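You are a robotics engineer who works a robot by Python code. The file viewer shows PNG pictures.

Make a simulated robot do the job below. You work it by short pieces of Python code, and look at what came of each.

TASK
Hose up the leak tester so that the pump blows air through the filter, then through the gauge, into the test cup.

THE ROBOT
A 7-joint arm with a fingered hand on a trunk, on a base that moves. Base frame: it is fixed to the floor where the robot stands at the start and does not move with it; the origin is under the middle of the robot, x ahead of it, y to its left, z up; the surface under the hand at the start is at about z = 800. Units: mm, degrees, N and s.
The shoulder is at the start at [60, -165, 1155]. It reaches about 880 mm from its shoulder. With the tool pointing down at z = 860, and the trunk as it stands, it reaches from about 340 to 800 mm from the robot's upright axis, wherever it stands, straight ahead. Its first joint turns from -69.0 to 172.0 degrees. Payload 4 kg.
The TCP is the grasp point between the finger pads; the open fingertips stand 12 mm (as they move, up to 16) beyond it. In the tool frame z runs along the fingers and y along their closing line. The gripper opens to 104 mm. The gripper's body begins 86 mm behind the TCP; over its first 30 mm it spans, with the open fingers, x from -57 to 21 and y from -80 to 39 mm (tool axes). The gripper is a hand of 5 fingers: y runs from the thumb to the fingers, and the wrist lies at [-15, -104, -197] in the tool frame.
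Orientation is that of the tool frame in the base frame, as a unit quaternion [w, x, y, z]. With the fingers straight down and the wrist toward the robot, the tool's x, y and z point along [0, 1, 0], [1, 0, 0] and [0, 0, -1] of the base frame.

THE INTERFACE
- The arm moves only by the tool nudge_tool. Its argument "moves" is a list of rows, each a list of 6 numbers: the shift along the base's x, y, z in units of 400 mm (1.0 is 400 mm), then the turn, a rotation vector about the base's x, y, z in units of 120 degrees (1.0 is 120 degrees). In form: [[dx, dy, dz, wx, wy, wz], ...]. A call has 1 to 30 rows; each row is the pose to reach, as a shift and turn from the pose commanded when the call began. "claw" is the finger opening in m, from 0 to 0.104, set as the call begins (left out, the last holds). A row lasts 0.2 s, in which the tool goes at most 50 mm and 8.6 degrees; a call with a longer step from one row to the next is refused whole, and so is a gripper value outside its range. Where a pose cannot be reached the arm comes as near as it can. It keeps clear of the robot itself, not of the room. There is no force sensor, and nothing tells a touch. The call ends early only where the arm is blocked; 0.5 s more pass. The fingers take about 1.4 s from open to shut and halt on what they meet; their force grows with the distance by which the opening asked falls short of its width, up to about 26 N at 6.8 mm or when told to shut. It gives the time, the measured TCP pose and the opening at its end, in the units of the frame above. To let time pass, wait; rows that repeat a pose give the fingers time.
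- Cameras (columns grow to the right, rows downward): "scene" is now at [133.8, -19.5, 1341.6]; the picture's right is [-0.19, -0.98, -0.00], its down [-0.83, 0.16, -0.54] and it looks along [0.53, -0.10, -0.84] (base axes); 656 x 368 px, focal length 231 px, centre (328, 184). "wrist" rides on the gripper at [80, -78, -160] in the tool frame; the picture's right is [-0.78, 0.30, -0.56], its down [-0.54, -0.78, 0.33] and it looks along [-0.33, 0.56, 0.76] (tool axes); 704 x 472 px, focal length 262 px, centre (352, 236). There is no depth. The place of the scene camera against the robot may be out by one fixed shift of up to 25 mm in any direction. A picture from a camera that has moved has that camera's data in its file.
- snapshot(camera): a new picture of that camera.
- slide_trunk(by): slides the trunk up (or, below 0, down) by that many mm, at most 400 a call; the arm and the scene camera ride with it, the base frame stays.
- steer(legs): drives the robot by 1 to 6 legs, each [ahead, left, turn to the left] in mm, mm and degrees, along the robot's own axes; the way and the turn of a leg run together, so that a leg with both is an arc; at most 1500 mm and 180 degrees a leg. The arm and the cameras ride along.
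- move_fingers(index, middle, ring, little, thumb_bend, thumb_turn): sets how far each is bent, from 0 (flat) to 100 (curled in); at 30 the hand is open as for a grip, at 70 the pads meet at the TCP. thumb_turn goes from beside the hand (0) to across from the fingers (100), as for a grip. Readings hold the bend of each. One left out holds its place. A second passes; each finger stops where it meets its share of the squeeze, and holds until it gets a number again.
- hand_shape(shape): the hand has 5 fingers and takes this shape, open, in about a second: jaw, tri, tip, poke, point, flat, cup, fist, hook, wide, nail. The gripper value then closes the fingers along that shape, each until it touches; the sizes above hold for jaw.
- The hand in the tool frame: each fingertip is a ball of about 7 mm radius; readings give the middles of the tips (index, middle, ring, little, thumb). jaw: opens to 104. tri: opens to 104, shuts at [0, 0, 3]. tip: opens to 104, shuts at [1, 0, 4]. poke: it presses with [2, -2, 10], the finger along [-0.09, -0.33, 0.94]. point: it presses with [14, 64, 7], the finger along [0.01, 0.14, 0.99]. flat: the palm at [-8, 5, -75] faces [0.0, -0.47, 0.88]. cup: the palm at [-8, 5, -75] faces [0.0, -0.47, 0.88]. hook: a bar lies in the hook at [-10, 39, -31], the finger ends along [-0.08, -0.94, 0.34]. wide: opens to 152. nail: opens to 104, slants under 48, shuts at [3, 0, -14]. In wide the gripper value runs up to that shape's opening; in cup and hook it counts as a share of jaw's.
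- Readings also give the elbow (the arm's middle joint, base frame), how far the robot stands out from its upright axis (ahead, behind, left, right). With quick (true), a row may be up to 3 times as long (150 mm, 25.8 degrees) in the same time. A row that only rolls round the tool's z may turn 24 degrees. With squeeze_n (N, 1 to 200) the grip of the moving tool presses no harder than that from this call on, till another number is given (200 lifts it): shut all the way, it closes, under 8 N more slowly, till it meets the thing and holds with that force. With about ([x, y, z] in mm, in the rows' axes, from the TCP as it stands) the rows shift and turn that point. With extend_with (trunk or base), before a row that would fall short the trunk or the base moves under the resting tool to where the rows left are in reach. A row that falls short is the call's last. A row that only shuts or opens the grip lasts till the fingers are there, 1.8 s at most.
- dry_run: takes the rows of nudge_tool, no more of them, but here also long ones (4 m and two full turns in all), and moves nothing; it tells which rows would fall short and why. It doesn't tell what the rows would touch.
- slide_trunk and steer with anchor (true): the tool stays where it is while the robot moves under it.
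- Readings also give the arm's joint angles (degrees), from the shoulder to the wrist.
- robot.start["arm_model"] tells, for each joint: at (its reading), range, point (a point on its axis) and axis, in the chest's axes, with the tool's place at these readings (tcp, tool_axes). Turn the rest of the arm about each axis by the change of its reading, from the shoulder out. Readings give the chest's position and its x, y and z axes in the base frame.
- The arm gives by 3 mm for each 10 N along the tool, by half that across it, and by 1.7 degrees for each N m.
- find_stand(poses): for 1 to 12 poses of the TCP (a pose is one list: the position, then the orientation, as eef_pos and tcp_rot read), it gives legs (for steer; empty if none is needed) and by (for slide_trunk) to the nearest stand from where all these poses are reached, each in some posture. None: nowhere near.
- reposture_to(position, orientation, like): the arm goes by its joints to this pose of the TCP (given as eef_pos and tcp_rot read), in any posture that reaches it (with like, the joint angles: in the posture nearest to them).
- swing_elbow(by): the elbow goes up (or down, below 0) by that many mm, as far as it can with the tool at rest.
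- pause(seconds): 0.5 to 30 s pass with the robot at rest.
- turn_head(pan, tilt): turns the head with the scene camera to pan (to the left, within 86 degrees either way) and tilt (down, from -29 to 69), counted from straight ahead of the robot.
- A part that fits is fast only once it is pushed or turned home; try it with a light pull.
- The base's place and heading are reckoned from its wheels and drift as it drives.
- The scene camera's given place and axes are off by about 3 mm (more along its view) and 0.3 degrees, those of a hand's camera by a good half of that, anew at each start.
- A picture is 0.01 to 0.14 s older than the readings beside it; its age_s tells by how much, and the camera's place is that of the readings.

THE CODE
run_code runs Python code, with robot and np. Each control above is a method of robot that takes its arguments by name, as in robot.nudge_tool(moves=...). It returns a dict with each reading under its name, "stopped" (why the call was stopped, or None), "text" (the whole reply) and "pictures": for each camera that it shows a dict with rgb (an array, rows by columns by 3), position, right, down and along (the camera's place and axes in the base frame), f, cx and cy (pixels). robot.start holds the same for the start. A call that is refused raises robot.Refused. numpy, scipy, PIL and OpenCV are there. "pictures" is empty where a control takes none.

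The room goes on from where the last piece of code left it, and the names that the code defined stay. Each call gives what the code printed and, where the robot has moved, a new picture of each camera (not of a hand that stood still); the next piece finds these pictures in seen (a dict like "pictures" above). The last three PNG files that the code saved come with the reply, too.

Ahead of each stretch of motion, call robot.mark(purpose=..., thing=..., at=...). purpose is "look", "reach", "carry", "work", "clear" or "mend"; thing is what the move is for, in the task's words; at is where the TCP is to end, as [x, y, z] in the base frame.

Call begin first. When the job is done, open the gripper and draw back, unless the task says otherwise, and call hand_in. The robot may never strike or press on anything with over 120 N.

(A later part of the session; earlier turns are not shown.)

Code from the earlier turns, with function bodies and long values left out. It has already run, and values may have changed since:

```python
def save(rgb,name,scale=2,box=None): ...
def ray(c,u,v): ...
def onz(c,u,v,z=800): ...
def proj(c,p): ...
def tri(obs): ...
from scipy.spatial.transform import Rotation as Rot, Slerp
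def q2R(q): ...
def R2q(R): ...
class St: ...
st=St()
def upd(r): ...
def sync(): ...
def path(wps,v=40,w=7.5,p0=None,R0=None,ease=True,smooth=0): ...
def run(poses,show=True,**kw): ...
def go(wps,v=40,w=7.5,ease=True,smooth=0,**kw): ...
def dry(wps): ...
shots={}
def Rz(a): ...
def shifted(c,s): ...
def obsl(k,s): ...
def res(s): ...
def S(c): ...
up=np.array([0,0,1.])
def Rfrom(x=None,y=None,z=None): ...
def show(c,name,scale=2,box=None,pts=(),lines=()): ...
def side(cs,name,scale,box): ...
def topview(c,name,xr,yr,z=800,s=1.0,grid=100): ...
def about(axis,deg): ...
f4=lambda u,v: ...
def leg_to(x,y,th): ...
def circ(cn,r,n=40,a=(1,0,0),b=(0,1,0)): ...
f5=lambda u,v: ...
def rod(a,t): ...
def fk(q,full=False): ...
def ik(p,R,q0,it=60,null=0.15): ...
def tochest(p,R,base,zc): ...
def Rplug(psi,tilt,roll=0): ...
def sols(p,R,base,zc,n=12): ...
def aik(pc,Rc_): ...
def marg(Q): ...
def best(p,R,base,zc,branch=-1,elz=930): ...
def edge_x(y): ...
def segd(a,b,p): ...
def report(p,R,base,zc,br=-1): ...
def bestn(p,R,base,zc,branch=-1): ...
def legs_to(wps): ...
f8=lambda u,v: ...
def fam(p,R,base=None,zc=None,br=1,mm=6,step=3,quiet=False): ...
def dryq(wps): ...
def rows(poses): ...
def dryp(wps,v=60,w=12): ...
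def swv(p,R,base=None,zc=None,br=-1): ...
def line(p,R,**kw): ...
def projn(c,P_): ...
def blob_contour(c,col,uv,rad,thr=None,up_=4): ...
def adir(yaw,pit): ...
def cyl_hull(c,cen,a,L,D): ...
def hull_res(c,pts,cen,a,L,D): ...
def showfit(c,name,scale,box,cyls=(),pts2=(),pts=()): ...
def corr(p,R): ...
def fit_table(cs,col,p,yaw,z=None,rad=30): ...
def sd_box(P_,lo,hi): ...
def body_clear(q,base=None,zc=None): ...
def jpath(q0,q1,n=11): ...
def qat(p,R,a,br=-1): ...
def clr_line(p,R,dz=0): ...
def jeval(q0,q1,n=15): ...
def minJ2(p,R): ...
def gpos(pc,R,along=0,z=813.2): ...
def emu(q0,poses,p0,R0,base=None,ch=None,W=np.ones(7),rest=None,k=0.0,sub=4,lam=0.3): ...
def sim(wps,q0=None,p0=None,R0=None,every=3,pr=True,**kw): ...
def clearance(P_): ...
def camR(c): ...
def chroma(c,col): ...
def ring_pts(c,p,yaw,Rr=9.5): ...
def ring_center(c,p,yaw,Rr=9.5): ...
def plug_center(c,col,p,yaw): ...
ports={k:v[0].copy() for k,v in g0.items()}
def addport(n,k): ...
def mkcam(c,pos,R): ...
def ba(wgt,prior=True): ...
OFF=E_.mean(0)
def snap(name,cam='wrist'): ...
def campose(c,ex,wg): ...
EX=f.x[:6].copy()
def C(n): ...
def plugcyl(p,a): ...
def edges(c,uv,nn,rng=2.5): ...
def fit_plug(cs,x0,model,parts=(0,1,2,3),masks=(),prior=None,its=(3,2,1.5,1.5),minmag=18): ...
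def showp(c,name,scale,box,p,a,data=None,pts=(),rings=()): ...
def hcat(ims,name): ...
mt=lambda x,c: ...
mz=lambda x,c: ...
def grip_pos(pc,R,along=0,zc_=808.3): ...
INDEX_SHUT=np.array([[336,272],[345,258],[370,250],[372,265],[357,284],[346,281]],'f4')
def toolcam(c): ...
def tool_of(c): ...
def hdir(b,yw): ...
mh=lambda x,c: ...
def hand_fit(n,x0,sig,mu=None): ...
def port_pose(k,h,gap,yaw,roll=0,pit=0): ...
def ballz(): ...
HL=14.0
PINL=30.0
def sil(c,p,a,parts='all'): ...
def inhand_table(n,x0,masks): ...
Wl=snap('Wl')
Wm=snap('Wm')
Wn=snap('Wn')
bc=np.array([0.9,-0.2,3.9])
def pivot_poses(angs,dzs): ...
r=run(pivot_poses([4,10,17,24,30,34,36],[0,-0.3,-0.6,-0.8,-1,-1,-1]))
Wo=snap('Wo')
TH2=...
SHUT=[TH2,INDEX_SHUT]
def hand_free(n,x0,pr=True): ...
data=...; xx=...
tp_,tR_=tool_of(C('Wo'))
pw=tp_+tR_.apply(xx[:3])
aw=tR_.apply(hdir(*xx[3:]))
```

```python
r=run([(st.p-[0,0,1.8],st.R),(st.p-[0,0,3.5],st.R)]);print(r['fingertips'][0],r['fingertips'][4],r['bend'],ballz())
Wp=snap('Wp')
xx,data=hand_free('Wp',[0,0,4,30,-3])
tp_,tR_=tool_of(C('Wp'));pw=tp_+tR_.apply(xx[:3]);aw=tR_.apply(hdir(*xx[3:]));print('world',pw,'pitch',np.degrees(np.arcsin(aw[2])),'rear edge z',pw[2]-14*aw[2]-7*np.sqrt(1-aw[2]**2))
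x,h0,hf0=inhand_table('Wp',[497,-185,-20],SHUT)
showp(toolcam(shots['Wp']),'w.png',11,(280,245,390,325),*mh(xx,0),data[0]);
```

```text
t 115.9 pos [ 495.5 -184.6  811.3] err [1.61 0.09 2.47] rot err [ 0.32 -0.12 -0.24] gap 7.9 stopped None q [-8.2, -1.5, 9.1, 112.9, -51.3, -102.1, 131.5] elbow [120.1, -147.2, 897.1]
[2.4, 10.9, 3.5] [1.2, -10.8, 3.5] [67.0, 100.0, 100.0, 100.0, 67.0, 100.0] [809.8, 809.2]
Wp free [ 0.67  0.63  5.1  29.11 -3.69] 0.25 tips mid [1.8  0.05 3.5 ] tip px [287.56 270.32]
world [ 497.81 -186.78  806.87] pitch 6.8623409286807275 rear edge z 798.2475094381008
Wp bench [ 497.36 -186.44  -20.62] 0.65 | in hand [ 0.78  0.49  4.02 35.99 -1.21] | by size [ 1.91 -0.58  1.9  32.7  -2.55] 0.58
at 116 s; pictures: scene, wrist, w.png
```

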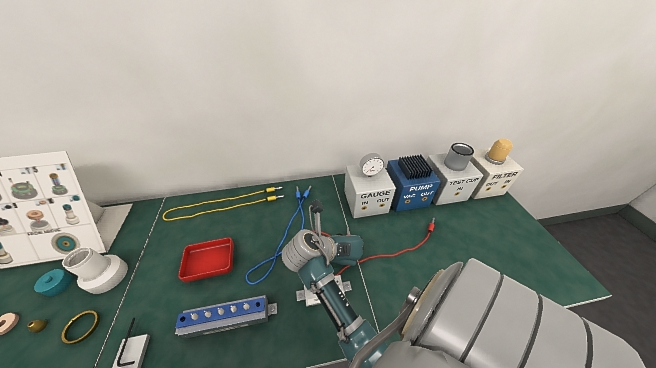

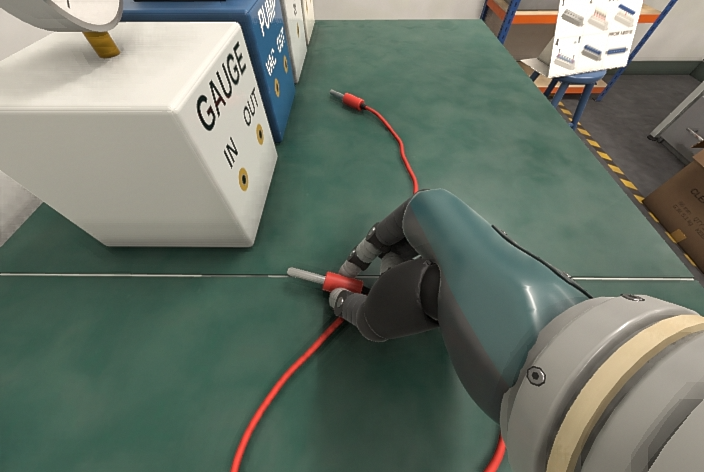

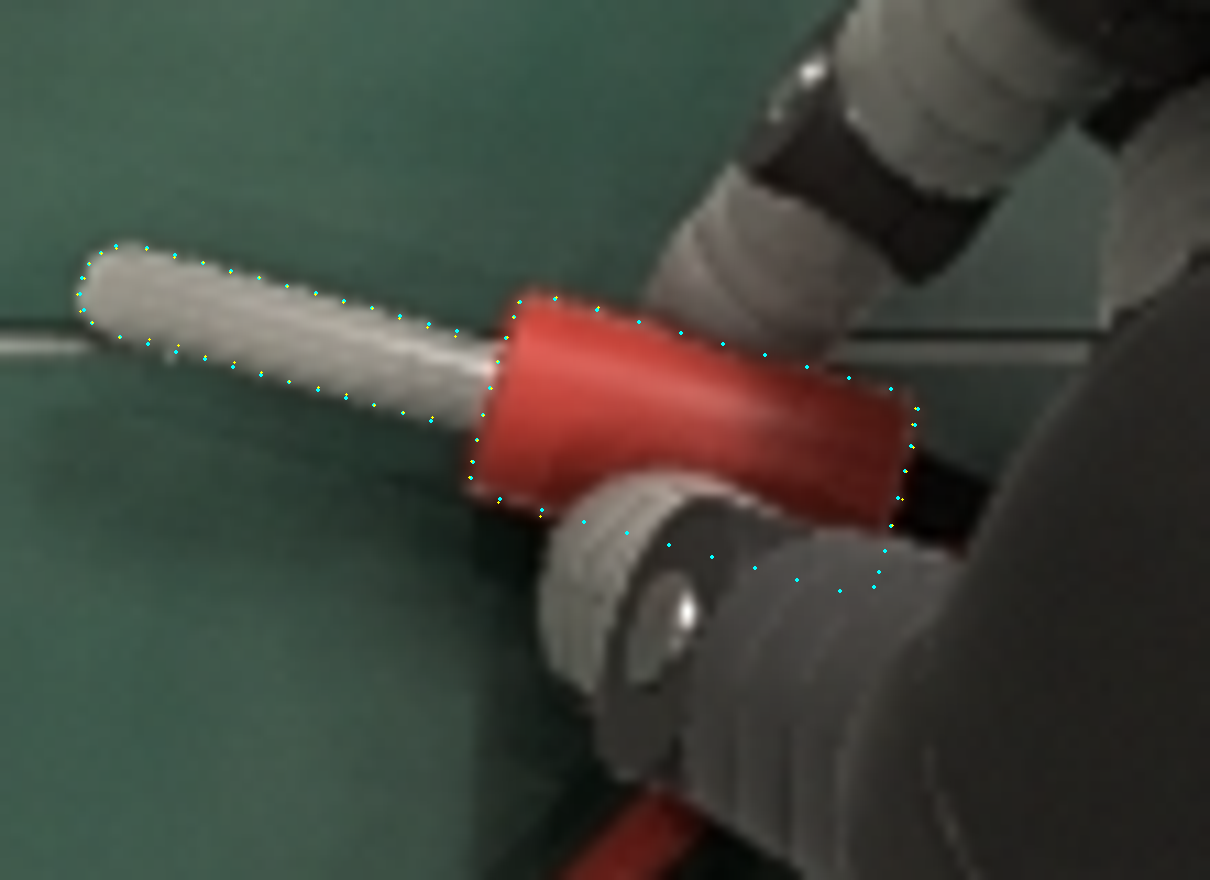

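```python
robot.mark(purpose="carry",thing="red hose plug to gauge IN",at=list(map(float,ports['gI'])))
r=run([(st.p+[0,0,6],st.R),(st.p+[0,0,15],st.R)]);print(r['fingertips'][0],r['fingertips'][4],r['bend'],ballz())
Wq=snap('Wq')
xx,data=hand_free('Wq',xx)
side([Wp,Wq],'w.png',7,(280,235,390,335))
```

```text
t 116.7 pos [ 495.2 -186.3  823.8] err [ 1.31 -1.61 -0.03] rot err [ 0.16  0.39 -0.21] gap 7.9 stopped None q [-7.6, -1.6, 9.3, 114.6, -51.8, -103.6, 129.3] elbow [123.4, -143.9, 902.0]
[2.4, 10.9, 3.5] [1.2, -10.8, 3.5] [67.0, 100.0, 100.0, 100.0, 67.0, 100.0] [822.3, 821.7]
Wq free [ 0.57 -0.38  5.56 18.71 -1.54] 0.67 tips mid [1.8  0.05 3.5 ] tip px [287.6  265.34]
at 117 s; pictures: scene, wrist, w.png
```

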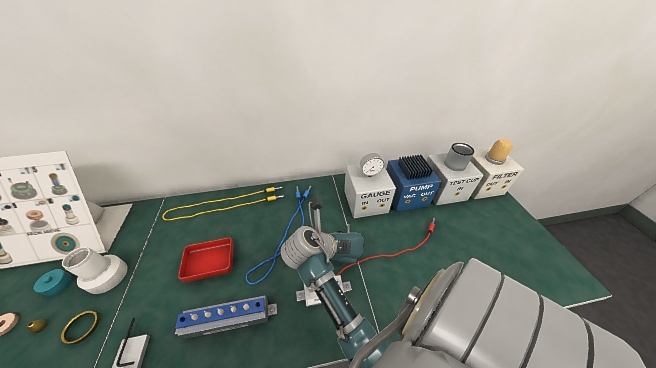

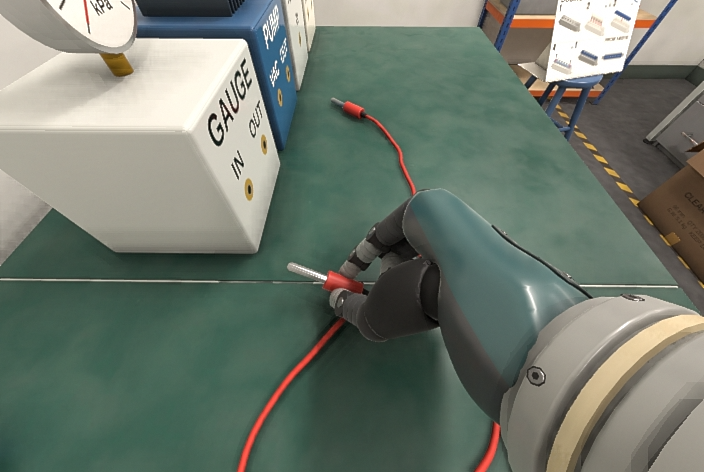

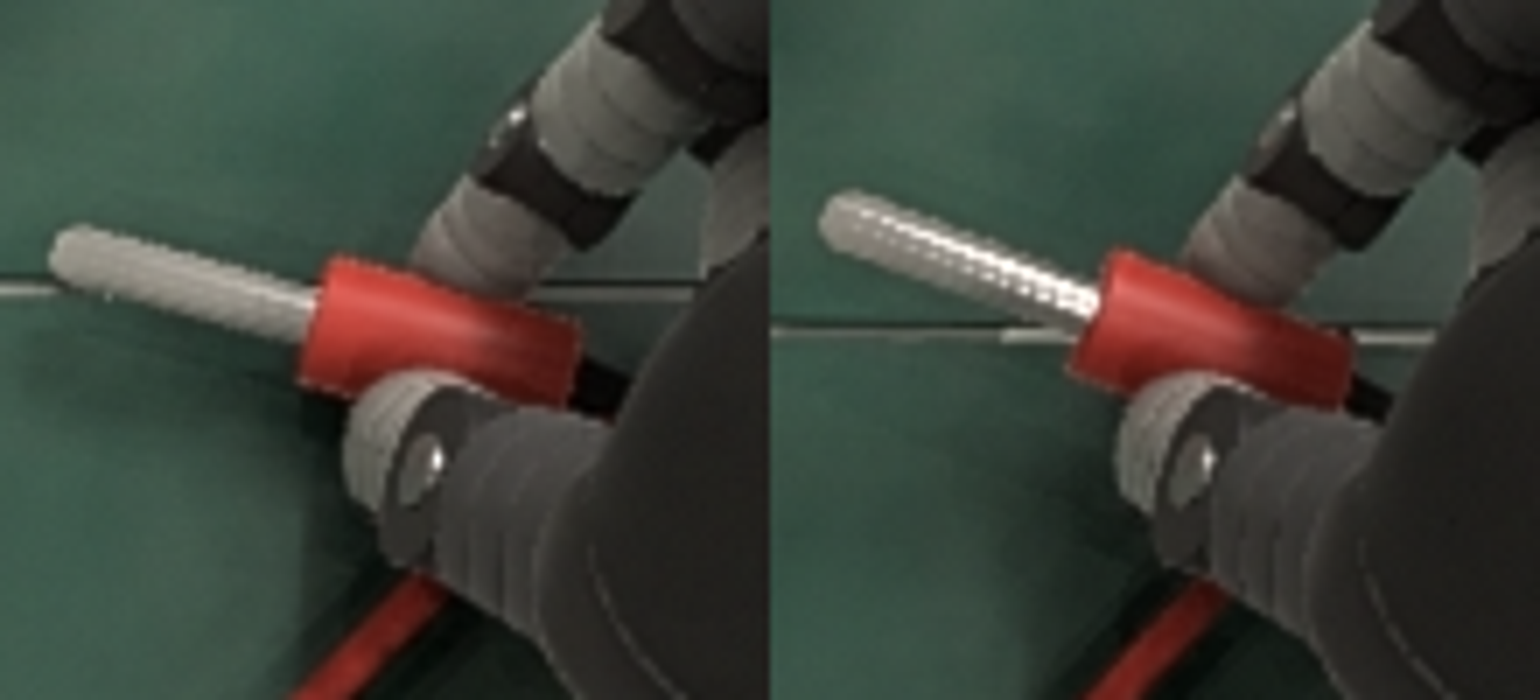

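```python
hcur=np.array([1.2,-0.2,4.5,16.5,-3.0])
def port_pose(k,h,gap,yaw,roll=0,pit=0,d=(0,0)):
    a_w=adir(yaw,pit);R=Rplug(yaw,h[3],roll)
    a_now=R.apply(hdir(h[3],h[4]));R=Rot.align_vectors([a_w],[a_now])[0]*R
    tip=h[:3]+hdir(h[3],h[4])*(HL+PINL)
    return ports[k]+d[0]*np.cross(up,a_w)+d[1]*up-a_w*gap-R.apply(tip)-OFF,R
pI,RI=port_pose('gI',hcur,12,-5.6,8);print(pI)
w=[(pI+[-10,35,-3],Rplug(-12,22,4)),(pI,RI)]
sim(w);sim([(pI+adir(-5.6,0)*42,RI)],*sim(w,pr=False))
r=go(w,v=28,smooth=0.6)
print(r['fingertips'][0],r['fingertips'][4])
Wr_=snap('Wr');S22=snap('S22','scene')
xx,data=hand_free('Wr',hcur)
tp_,tR_=tool_of(C('Wr'))
showp(C('Wr'),'w.png',10,(255,225,385,325),tp_+tR_.apply(xx[:3]),tR_.apply(hdir(*xx[3:])),rings=[(ports['gI'],-5.6)]);
```

```text
[ 511.41 -258.48  853.08]
5 rows; end [  -5   10   29  120  -21 -111   97] min margin 4 joint 6 row 5 arm clear 57 body 17 [1, 2] min|J6| 104 maxJ2 10
2 rows; end [   1   13   29  112  -21 -109   97] min margin 5 joint 6 row 1 arm clear 55 body 8 [1, 0] min|J6| 109 maxJ2 13
t 118.1 pos [ 512.4 -258.3  852.1] err [ 0.99  0.18 -0.98] rot err [0.11 0.38 0.04] gap 7.9 stopped None q [-4.9, 10.4, 28.4, 120.4, -21.4, -111.4, 97.1] elbow [169.8, -205.9, 906.7]
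[2.4, 10.9, 3.5] [1.2, -10.8, 3.5]
Wr free [ 0.35  0.85  6.9  16.08 -3.24] 0.27 tips mid [1.8  0.05 3.5 ] tip px [287.48 265.  ]
at 118 s; pictures: scene, wrist, w.png
```

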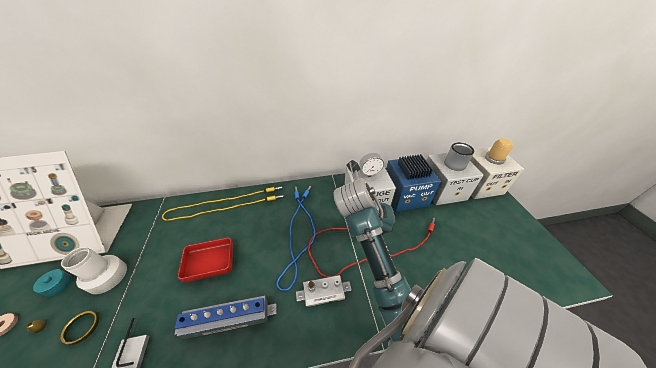

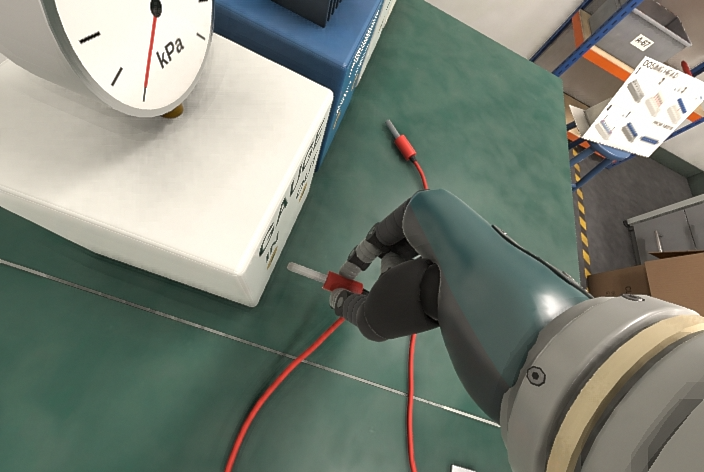

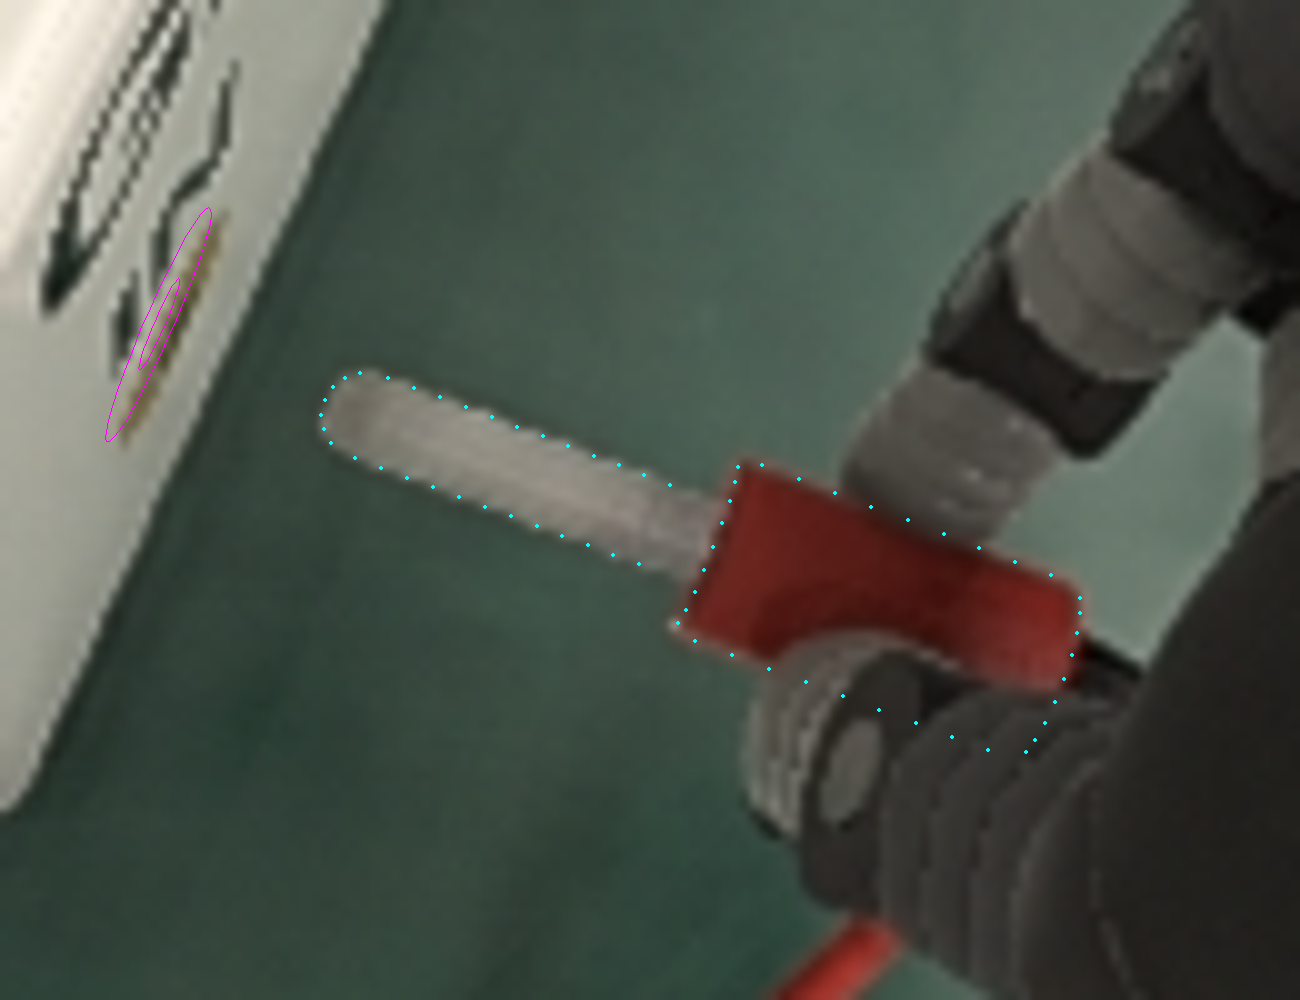

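```python
def hand_con(n,x0,ymid,ysig=0.15,yaw=None,pr=True):
    def prior(x):
        r=[(x[1]-ymid)/ysig*6]
        if yaw is not None: r.append((x[4]-yaw)/1.0*3)
        return np.array(r)
    xx,rms,data=fit_plug([toolcam(shots[n])],x0,mh,masks=SHUT,prior=prior)
    if pr: print(n,'constrained',xx,round(rms,2),'tip',xx[:3]+44*hdir(*xx[3:]))
    return xx
def tip_offset(n,h,k,yaw,ring=None):
    "pin tip against the port: (before the face, left, up), and the plug's angles against the port's axis"
    c=C(n);tp_,tR_=tool_of(c);a_w=adir(yaw,0);l=np.cross(up,a_w)
    tip=tp_+tR_.apply(h[:3]+(HL+PINL)*hdir(*h[3:]));aw=tR_.apply(hdir(*h[3:]));P_=ports[k]
    if ring is not None:
        o,d=ray(c,*ring);P_=o+d*((P_-o)@d)
    d=tip-P_
    return np.array([-(d@a_w),d@l,d[2]]),np.degrees([np.arcsin(aw@l),np.arcsin(aw[2])])
hc=hand_con('Wr',xx,-0.25,yaw=-3.2)
uv,b,s_=ring_center(C('Wr'),ports['gI']-adir(-5.6,0),-5.6);print(uv,b,s_,proj(C('Wr'),ports['gI']))
for h in(xx,hc): print(tip_offset('Wr',h,'gI',-5.6),tip_offset('Wr',h,'gI',-5.6,uv))
```

```text
Wr constrained [ 1.08 -0.24  4.79 17.12 -2.54] 0.36 tip [43.08 -2.19 17.73]
[255.23 240.97] 2.8036665415963222 1.691300568534018 [270.95 257.42]
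(array([12.71, -0.02, -3.43]), array([0.27, 0.24])) (array([26.85,  5.79, -7.92]), array([0.27, 0.24]))
(array([12.55,  0.33, -1.94]), array([-0.28, -0.89])) (array([26.68,  6.13, -6.43]), array([-0.28, -0.89]))
at 118 s; pictures: none, as the robot has not moved
```

```python
aG=adir(-5.6,0);lG=np.cross(up,aG)
p0=st.p.copy();dz=2.2
robot.mark(purpose="work",thing="red hose plug into gauge IN",at=list(map(float,p0+42*aG)))
r=run([(p0+5*aG+dz*up-0.2*lG,st.R),(p0+10*aG+dz*up-0.2*lG,st.R),(p0+13*aG+dz*up-0.2*lG,st.R),(p0+16*aG+dz*up-0.2*lG,st.R)])
print(r['fingertips'][0],r['fingertips'][4])
Ws=snap('Ws')
side([Wr_,Ws],'w.png',7,(255,225,375,325))
print(tip_offset('Ws',hc,'gI',-5.6))
```

```text
t 120.1 pos [ 527.8 -261.1  855.7] err [ 0.48 -0.86  0.42] rot err [0.08 0.26 0.15] gap 7.9 stopped None q [-2.6, 11.6, 28.4, 118.0, -21.5, -111.3, 96.6] elbow [186.7, -206.0, 909.7]
[2.4, 10.9, 3.5] [0.2, -10.8, 2.6]
(array([-3.94, -0.44,  1.32]), array([-0.26, -0.8 ]))
at 120 s; pictures: scene, wrist, w.png
```

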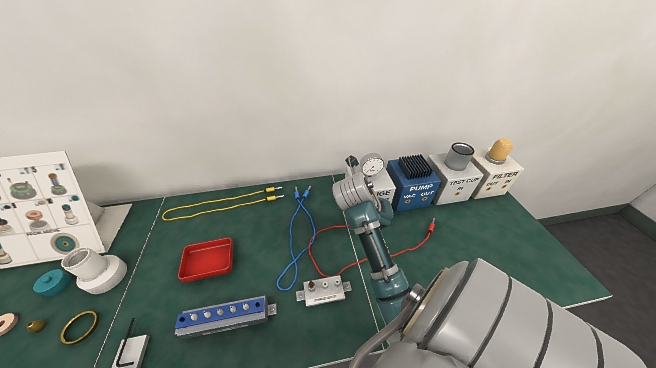

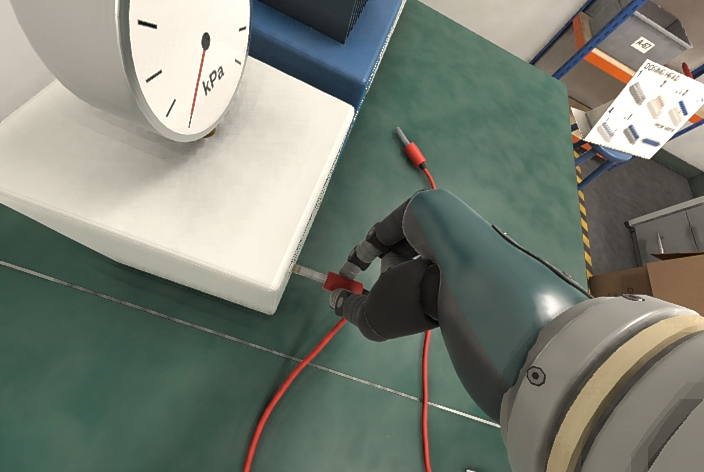

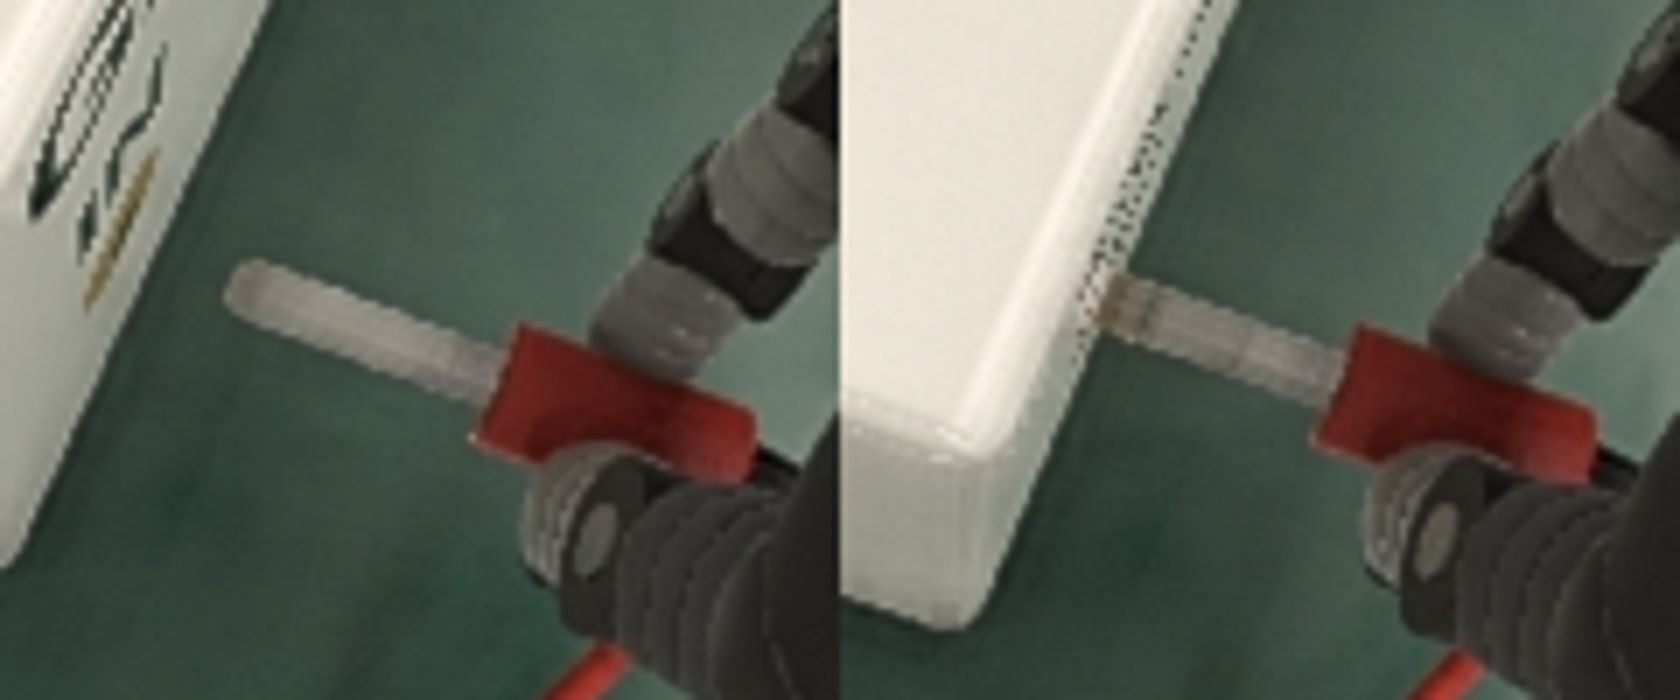

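```python
p1=st.p.copy()
r=run([(p1+d*aG-0.4*up*min(1,d/10),st.R) for d in(4,9,14,19,23,26,27.5)])
print(r['fingertips'][0],r['fingertips'][4])
Wt=snap('Wt');S23=snap('S23','scene')
side([Ws,Wt],'w.png',7,(275,225,395,325))
print(tip_offset('Wt',hc,'gI',-5.6))
save(S23['rgb'],'s.png',8,(320,140,440,250))
```

```text
t 121.8 pos [ 549.  -263.9  855.6] err [-5.69 -0.98  0.72] rot err [ 0.15  0.72 -0.05] gap 7.2 stopped None q [1.2, 13.4, 28.3, 113.0, -21.4, -110.8, 96.2] elbow [208.1, -203.4, 912.3]
[0.8, 9.9, 3.5] [-2.8, -11.4, 1.7]
(array([-27.52,  -0.6 ,   1.07]), array([-0.42, -1.04]))
at 122 s; pictures: scene, wrist, w.png, s.png
```

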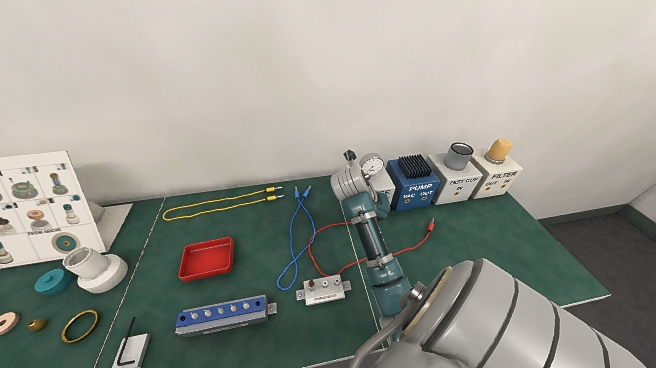

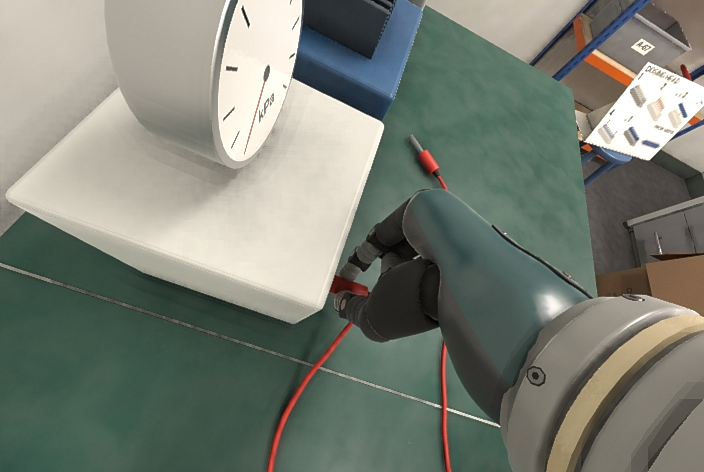

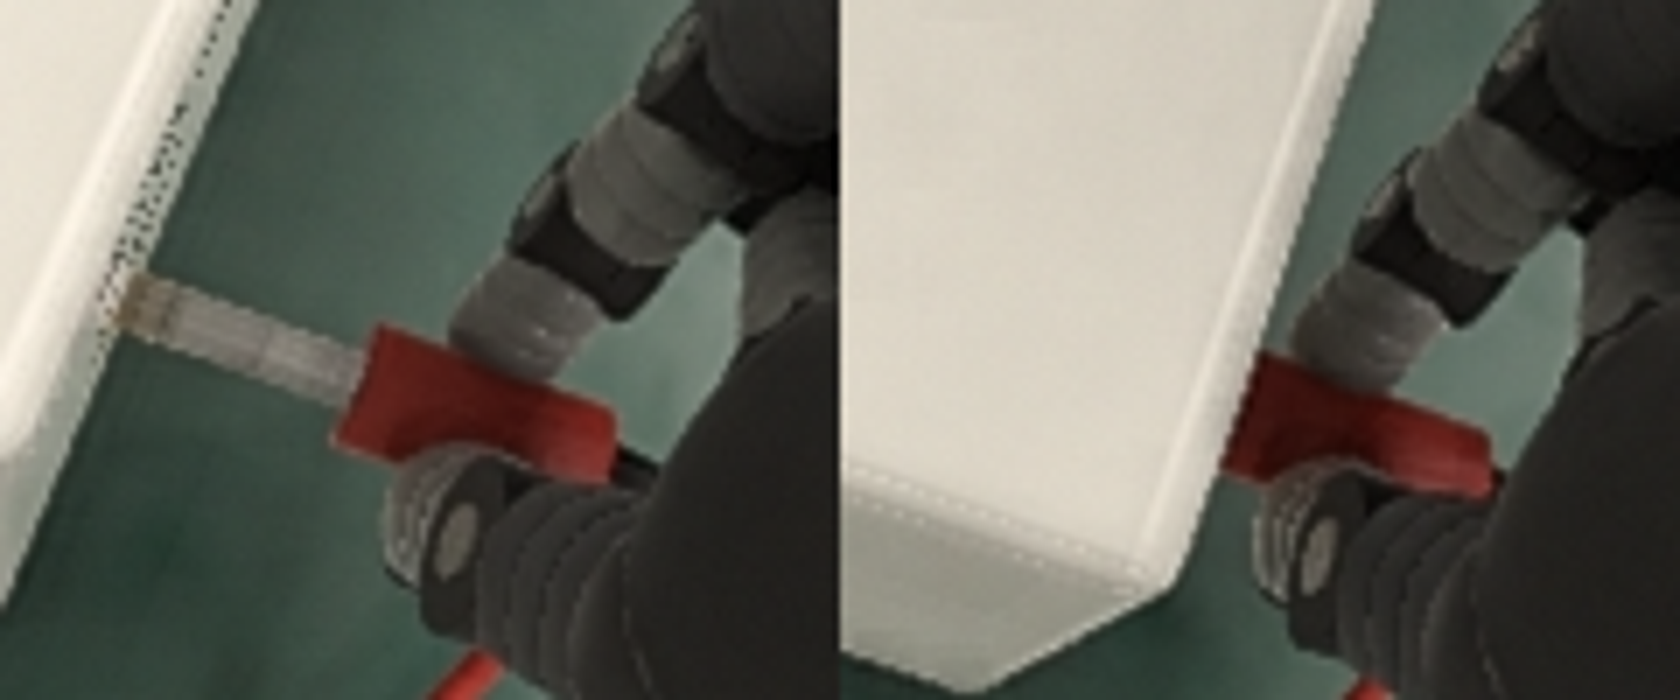

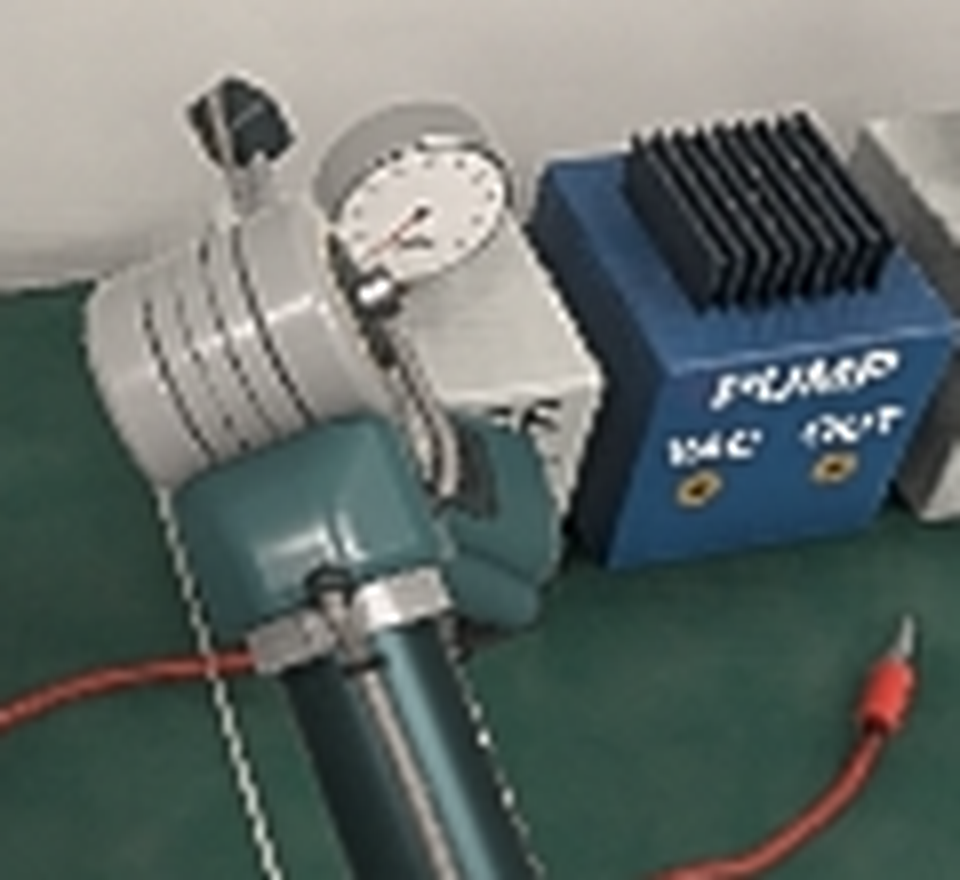

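```python
def depth_in(n,k,yaw,d0=22,wg=(0.33,0),masks=None,parts=(2,4),show_=None):
    c=campose(shots[n],EX,wg);a_w=adir(yaw,0);l=np.cross(up,a_w)
    m=lambda x,c:(ports[k]+a_w*(x[0]-PINL-HL)+x[1]*l,a_w)
    best_=None
    for dd in(-4,-2,0,2,4):
        x,rms,data=fit_plug([c],[d0+dd,0],m,parts=parts,masks=SHUT if masks is None else masks)
        sc=data[0][3].sum()/(0.3+rms)
        if best_ is None or sc>best_[0]: best_=(sc,x,rms,data)
    _,x,rms,data=best_
    print(n,k,'pin depth',round(x[0],1),'side',round(x[1],1),'rms',round(rms,2))
    if show_: 
        u,v=proj(c,m(x,c)[0]).astype(int);showp(c,show_,10,(u-55,v-45,u+55,v+45),*m(x,c),data[0],rings=[(ports[k],yaw)])
    return x
depth_in('Ws','gI',-5.6,4)
depth_in('Wt','gI',-5.6,22,show_='w.png')
```

```text
Ws gI pin depth -838.3 side -13.2 rms nan
Wt gI pin depth 20.4 side -0.0 rms 0.36
at 122 s; pictures: w.png
```

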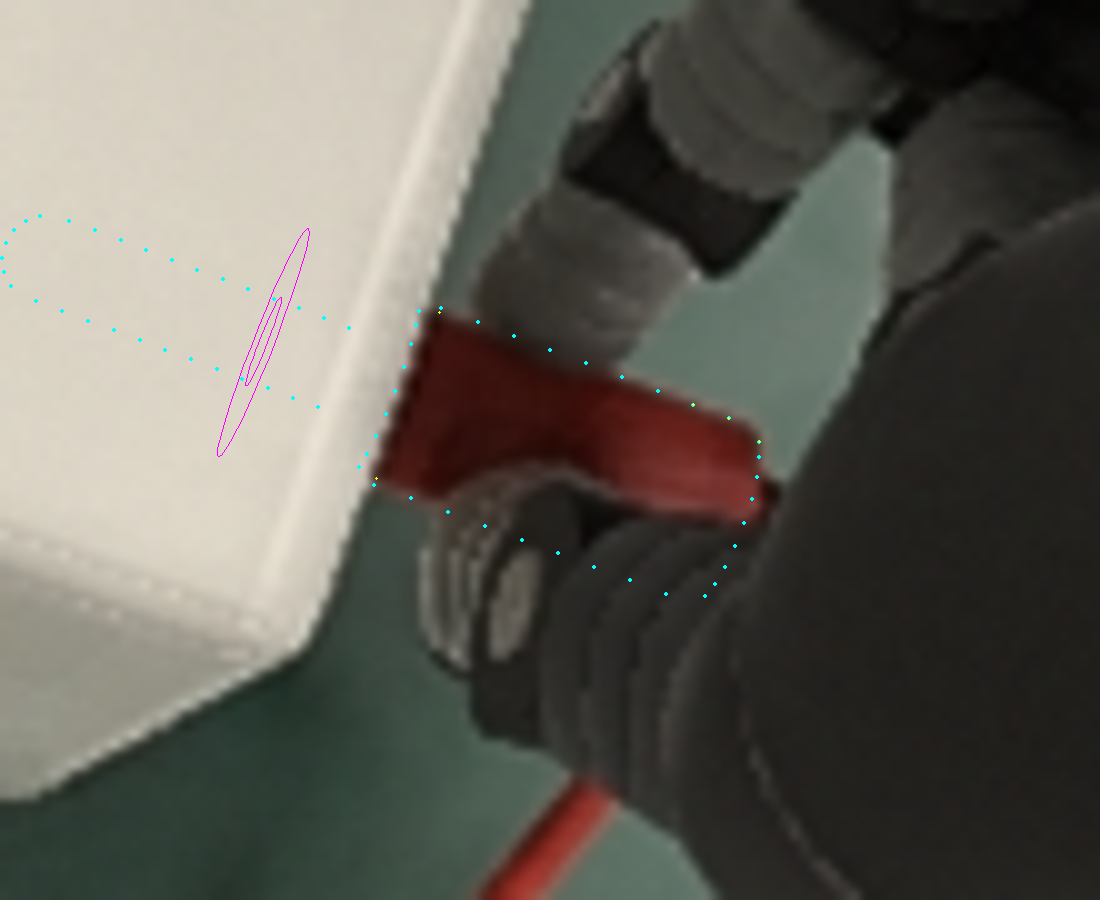

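```python
p2=st.p.copy()
r=run([(p2-5*aG,st.R),(p2-10*aG,st.R),(p2-13*aG,st.R)])
print(r['fingertips'][0],r['fingertips'][4])
Wu=snap('Wu')
def depth_in(n,k,yaw,d0=20,wg=(0.33,0),masks=None,parts=(2,3,4),show_=None):
    c=campose(shots[n],EX,wg);a_w=adir(yaw,0);l=np.cross(up,a_w)
    m=lambda x,c:(ports[k]+a_w*(x[0]-PINL-HL)+x[1]*l,a_w)
    best_=None
    for dd in(-6,-4,-2,0,2,4,6,8,10):
        x0=np.array([d0+dd,0.])
        x,rms,data=fit_plug([c],x0,m,parts=parts,masks=SHUT if masks is None else masks,prior=lambda x:(x-x0)/3)
        ok=data[0][3];pid=sil(c,*m(x,c))[2]
        sc=(ok&(pid>=3)).sum()/(0.3+rms)
        if best_ is None or sc>best_[0]: best_=(sc,x,rms,data)
    _,x,rms,data=best_
    print(n,k,'pin depth',round(x[0],1),'side',round(x[1],1),'rms',round(rms,2))
    if show_: 
        u,v=proj(c,m(x,c)[0]).astype(int);showp(c,show_,10,(u-55,v-45,u+55,v+45),*m(x,c),data[0],rings=[(ports[k],yaw)])
    return x
depth_in('Wu','gI',-5.6,show_='w.png')
side([Ws,Wt,Wu],'w2.png',5,(275,225,385,325))
```

```text
t 122.8 pos [ 545.4 -262.3  856. ] err [ 3.65 -0.64  1.12] rot err [-0.07 -0.09  0.22] gap 7.2 stopped None q [-0.4, 12.5, 28.5, 115.3, -21.7, -110.5, 96.2] elbow [204.7, -198.8, 912.5]
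[0.9, 8.6, 3.4] [1.9, -12.5, 3.3]
Wu gI pin depth 20.3 side 1.6 rms 0.52
at 123 s; pictures: scene, wrist, w.png, w2.png
```

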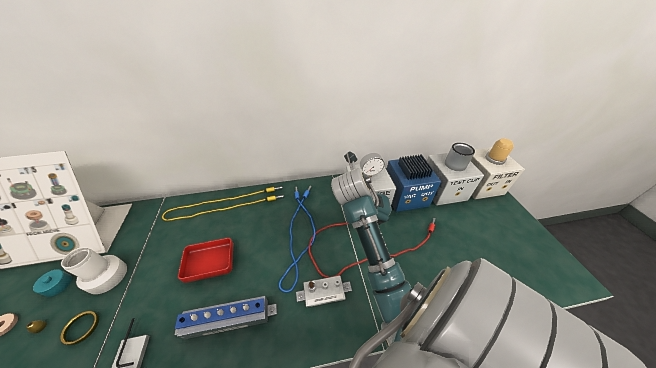

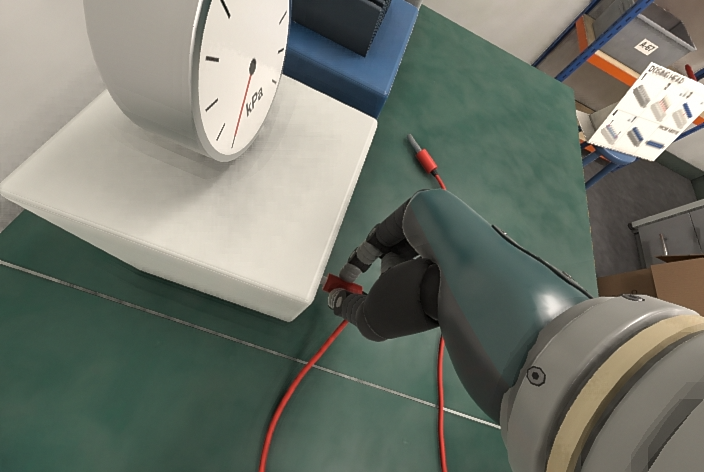

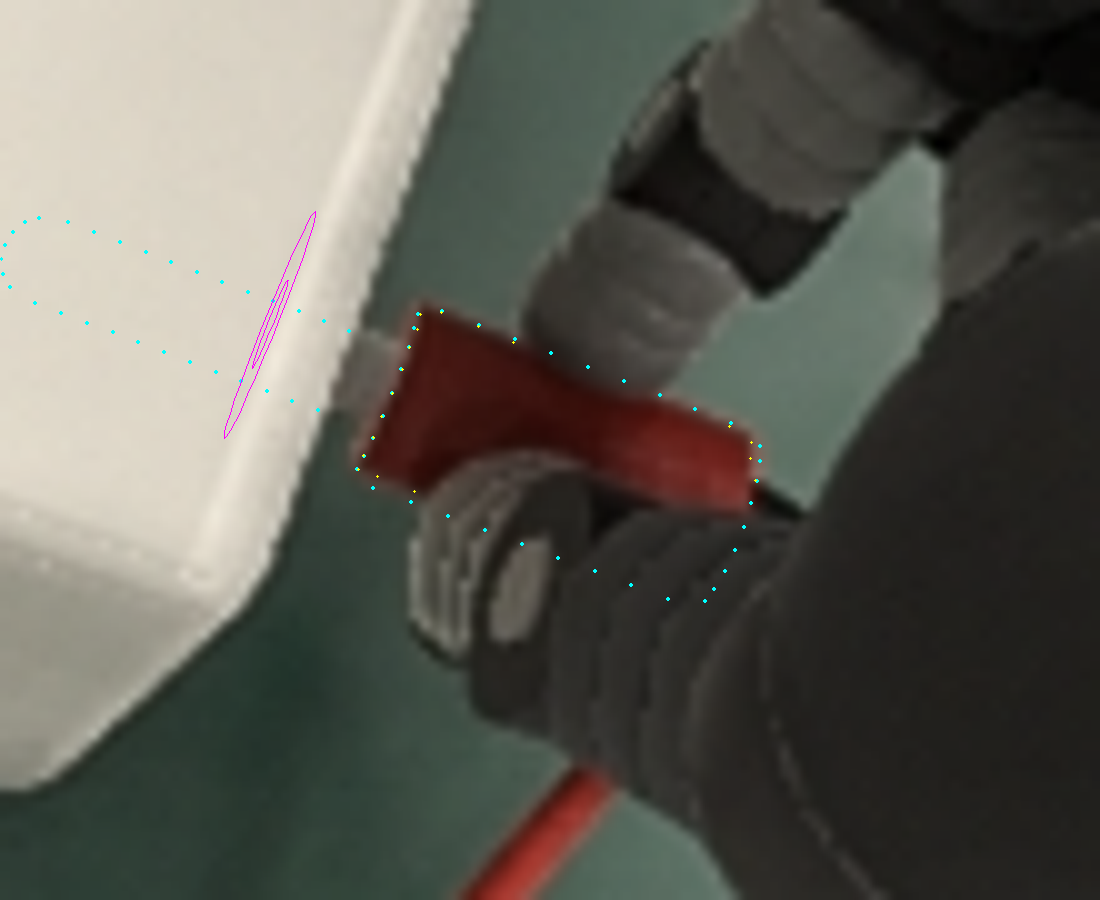

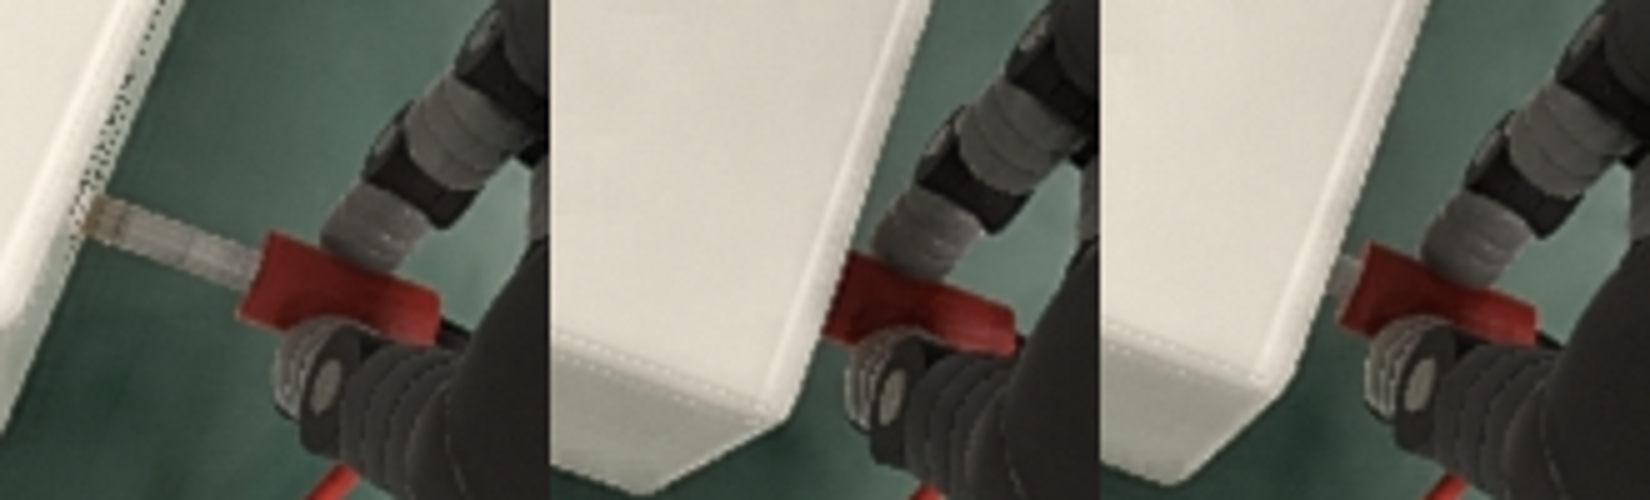

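```python
robot.mark(purpose="clear",thing="red hose plug in gauge IN",at=[490,-300,900])
p3=st.p+3.2*aG
zt_=st.R.apply([0,0,1])
w=[(p3-30*zt_-8*aG,st.R),([490,-310,895],Rplug(-12,25,5))]
poses=[(p3,st.R)]*3+path(w,p0=p3,v=30,smooth=0.6)
r=run(poses,claw=0.026)
W24=snap('W24');S24=snap('S24','scene')
print('fin corner',tri([(C('W15'),180+1093/4,20+428/4),(C('Wh'),302,58)]),tri([(C('W15'),180+1093/4,20+428/4),(C('W22'),100+476/1.5,62/1.5)]))
save(W24['rgb'],'w.png',2)
```

```text
t 125.0 pos [ 491.2 -310.4  895.2] err [ 1.2 -0.4  0.2] rot err [0.12 0.17 0.2 ] gap 26.8 stopped None q [-11.1, 10.6, 34.8, 129.5, -22.1, -108.4, 98.6] elbow [141.4, -224.9, 911.5]
fin corner (array([ 587.98, -416.08,  936.97]), [array([-7.6, 11.1]), array([ -4.6, -14.3])]) (array([ 593.66, -422.68,  942.38]), [array([-0.4,  1.2]), array([-0.1, -1.1])])
at 125 s; pictures: scene, wrist, w.png
```

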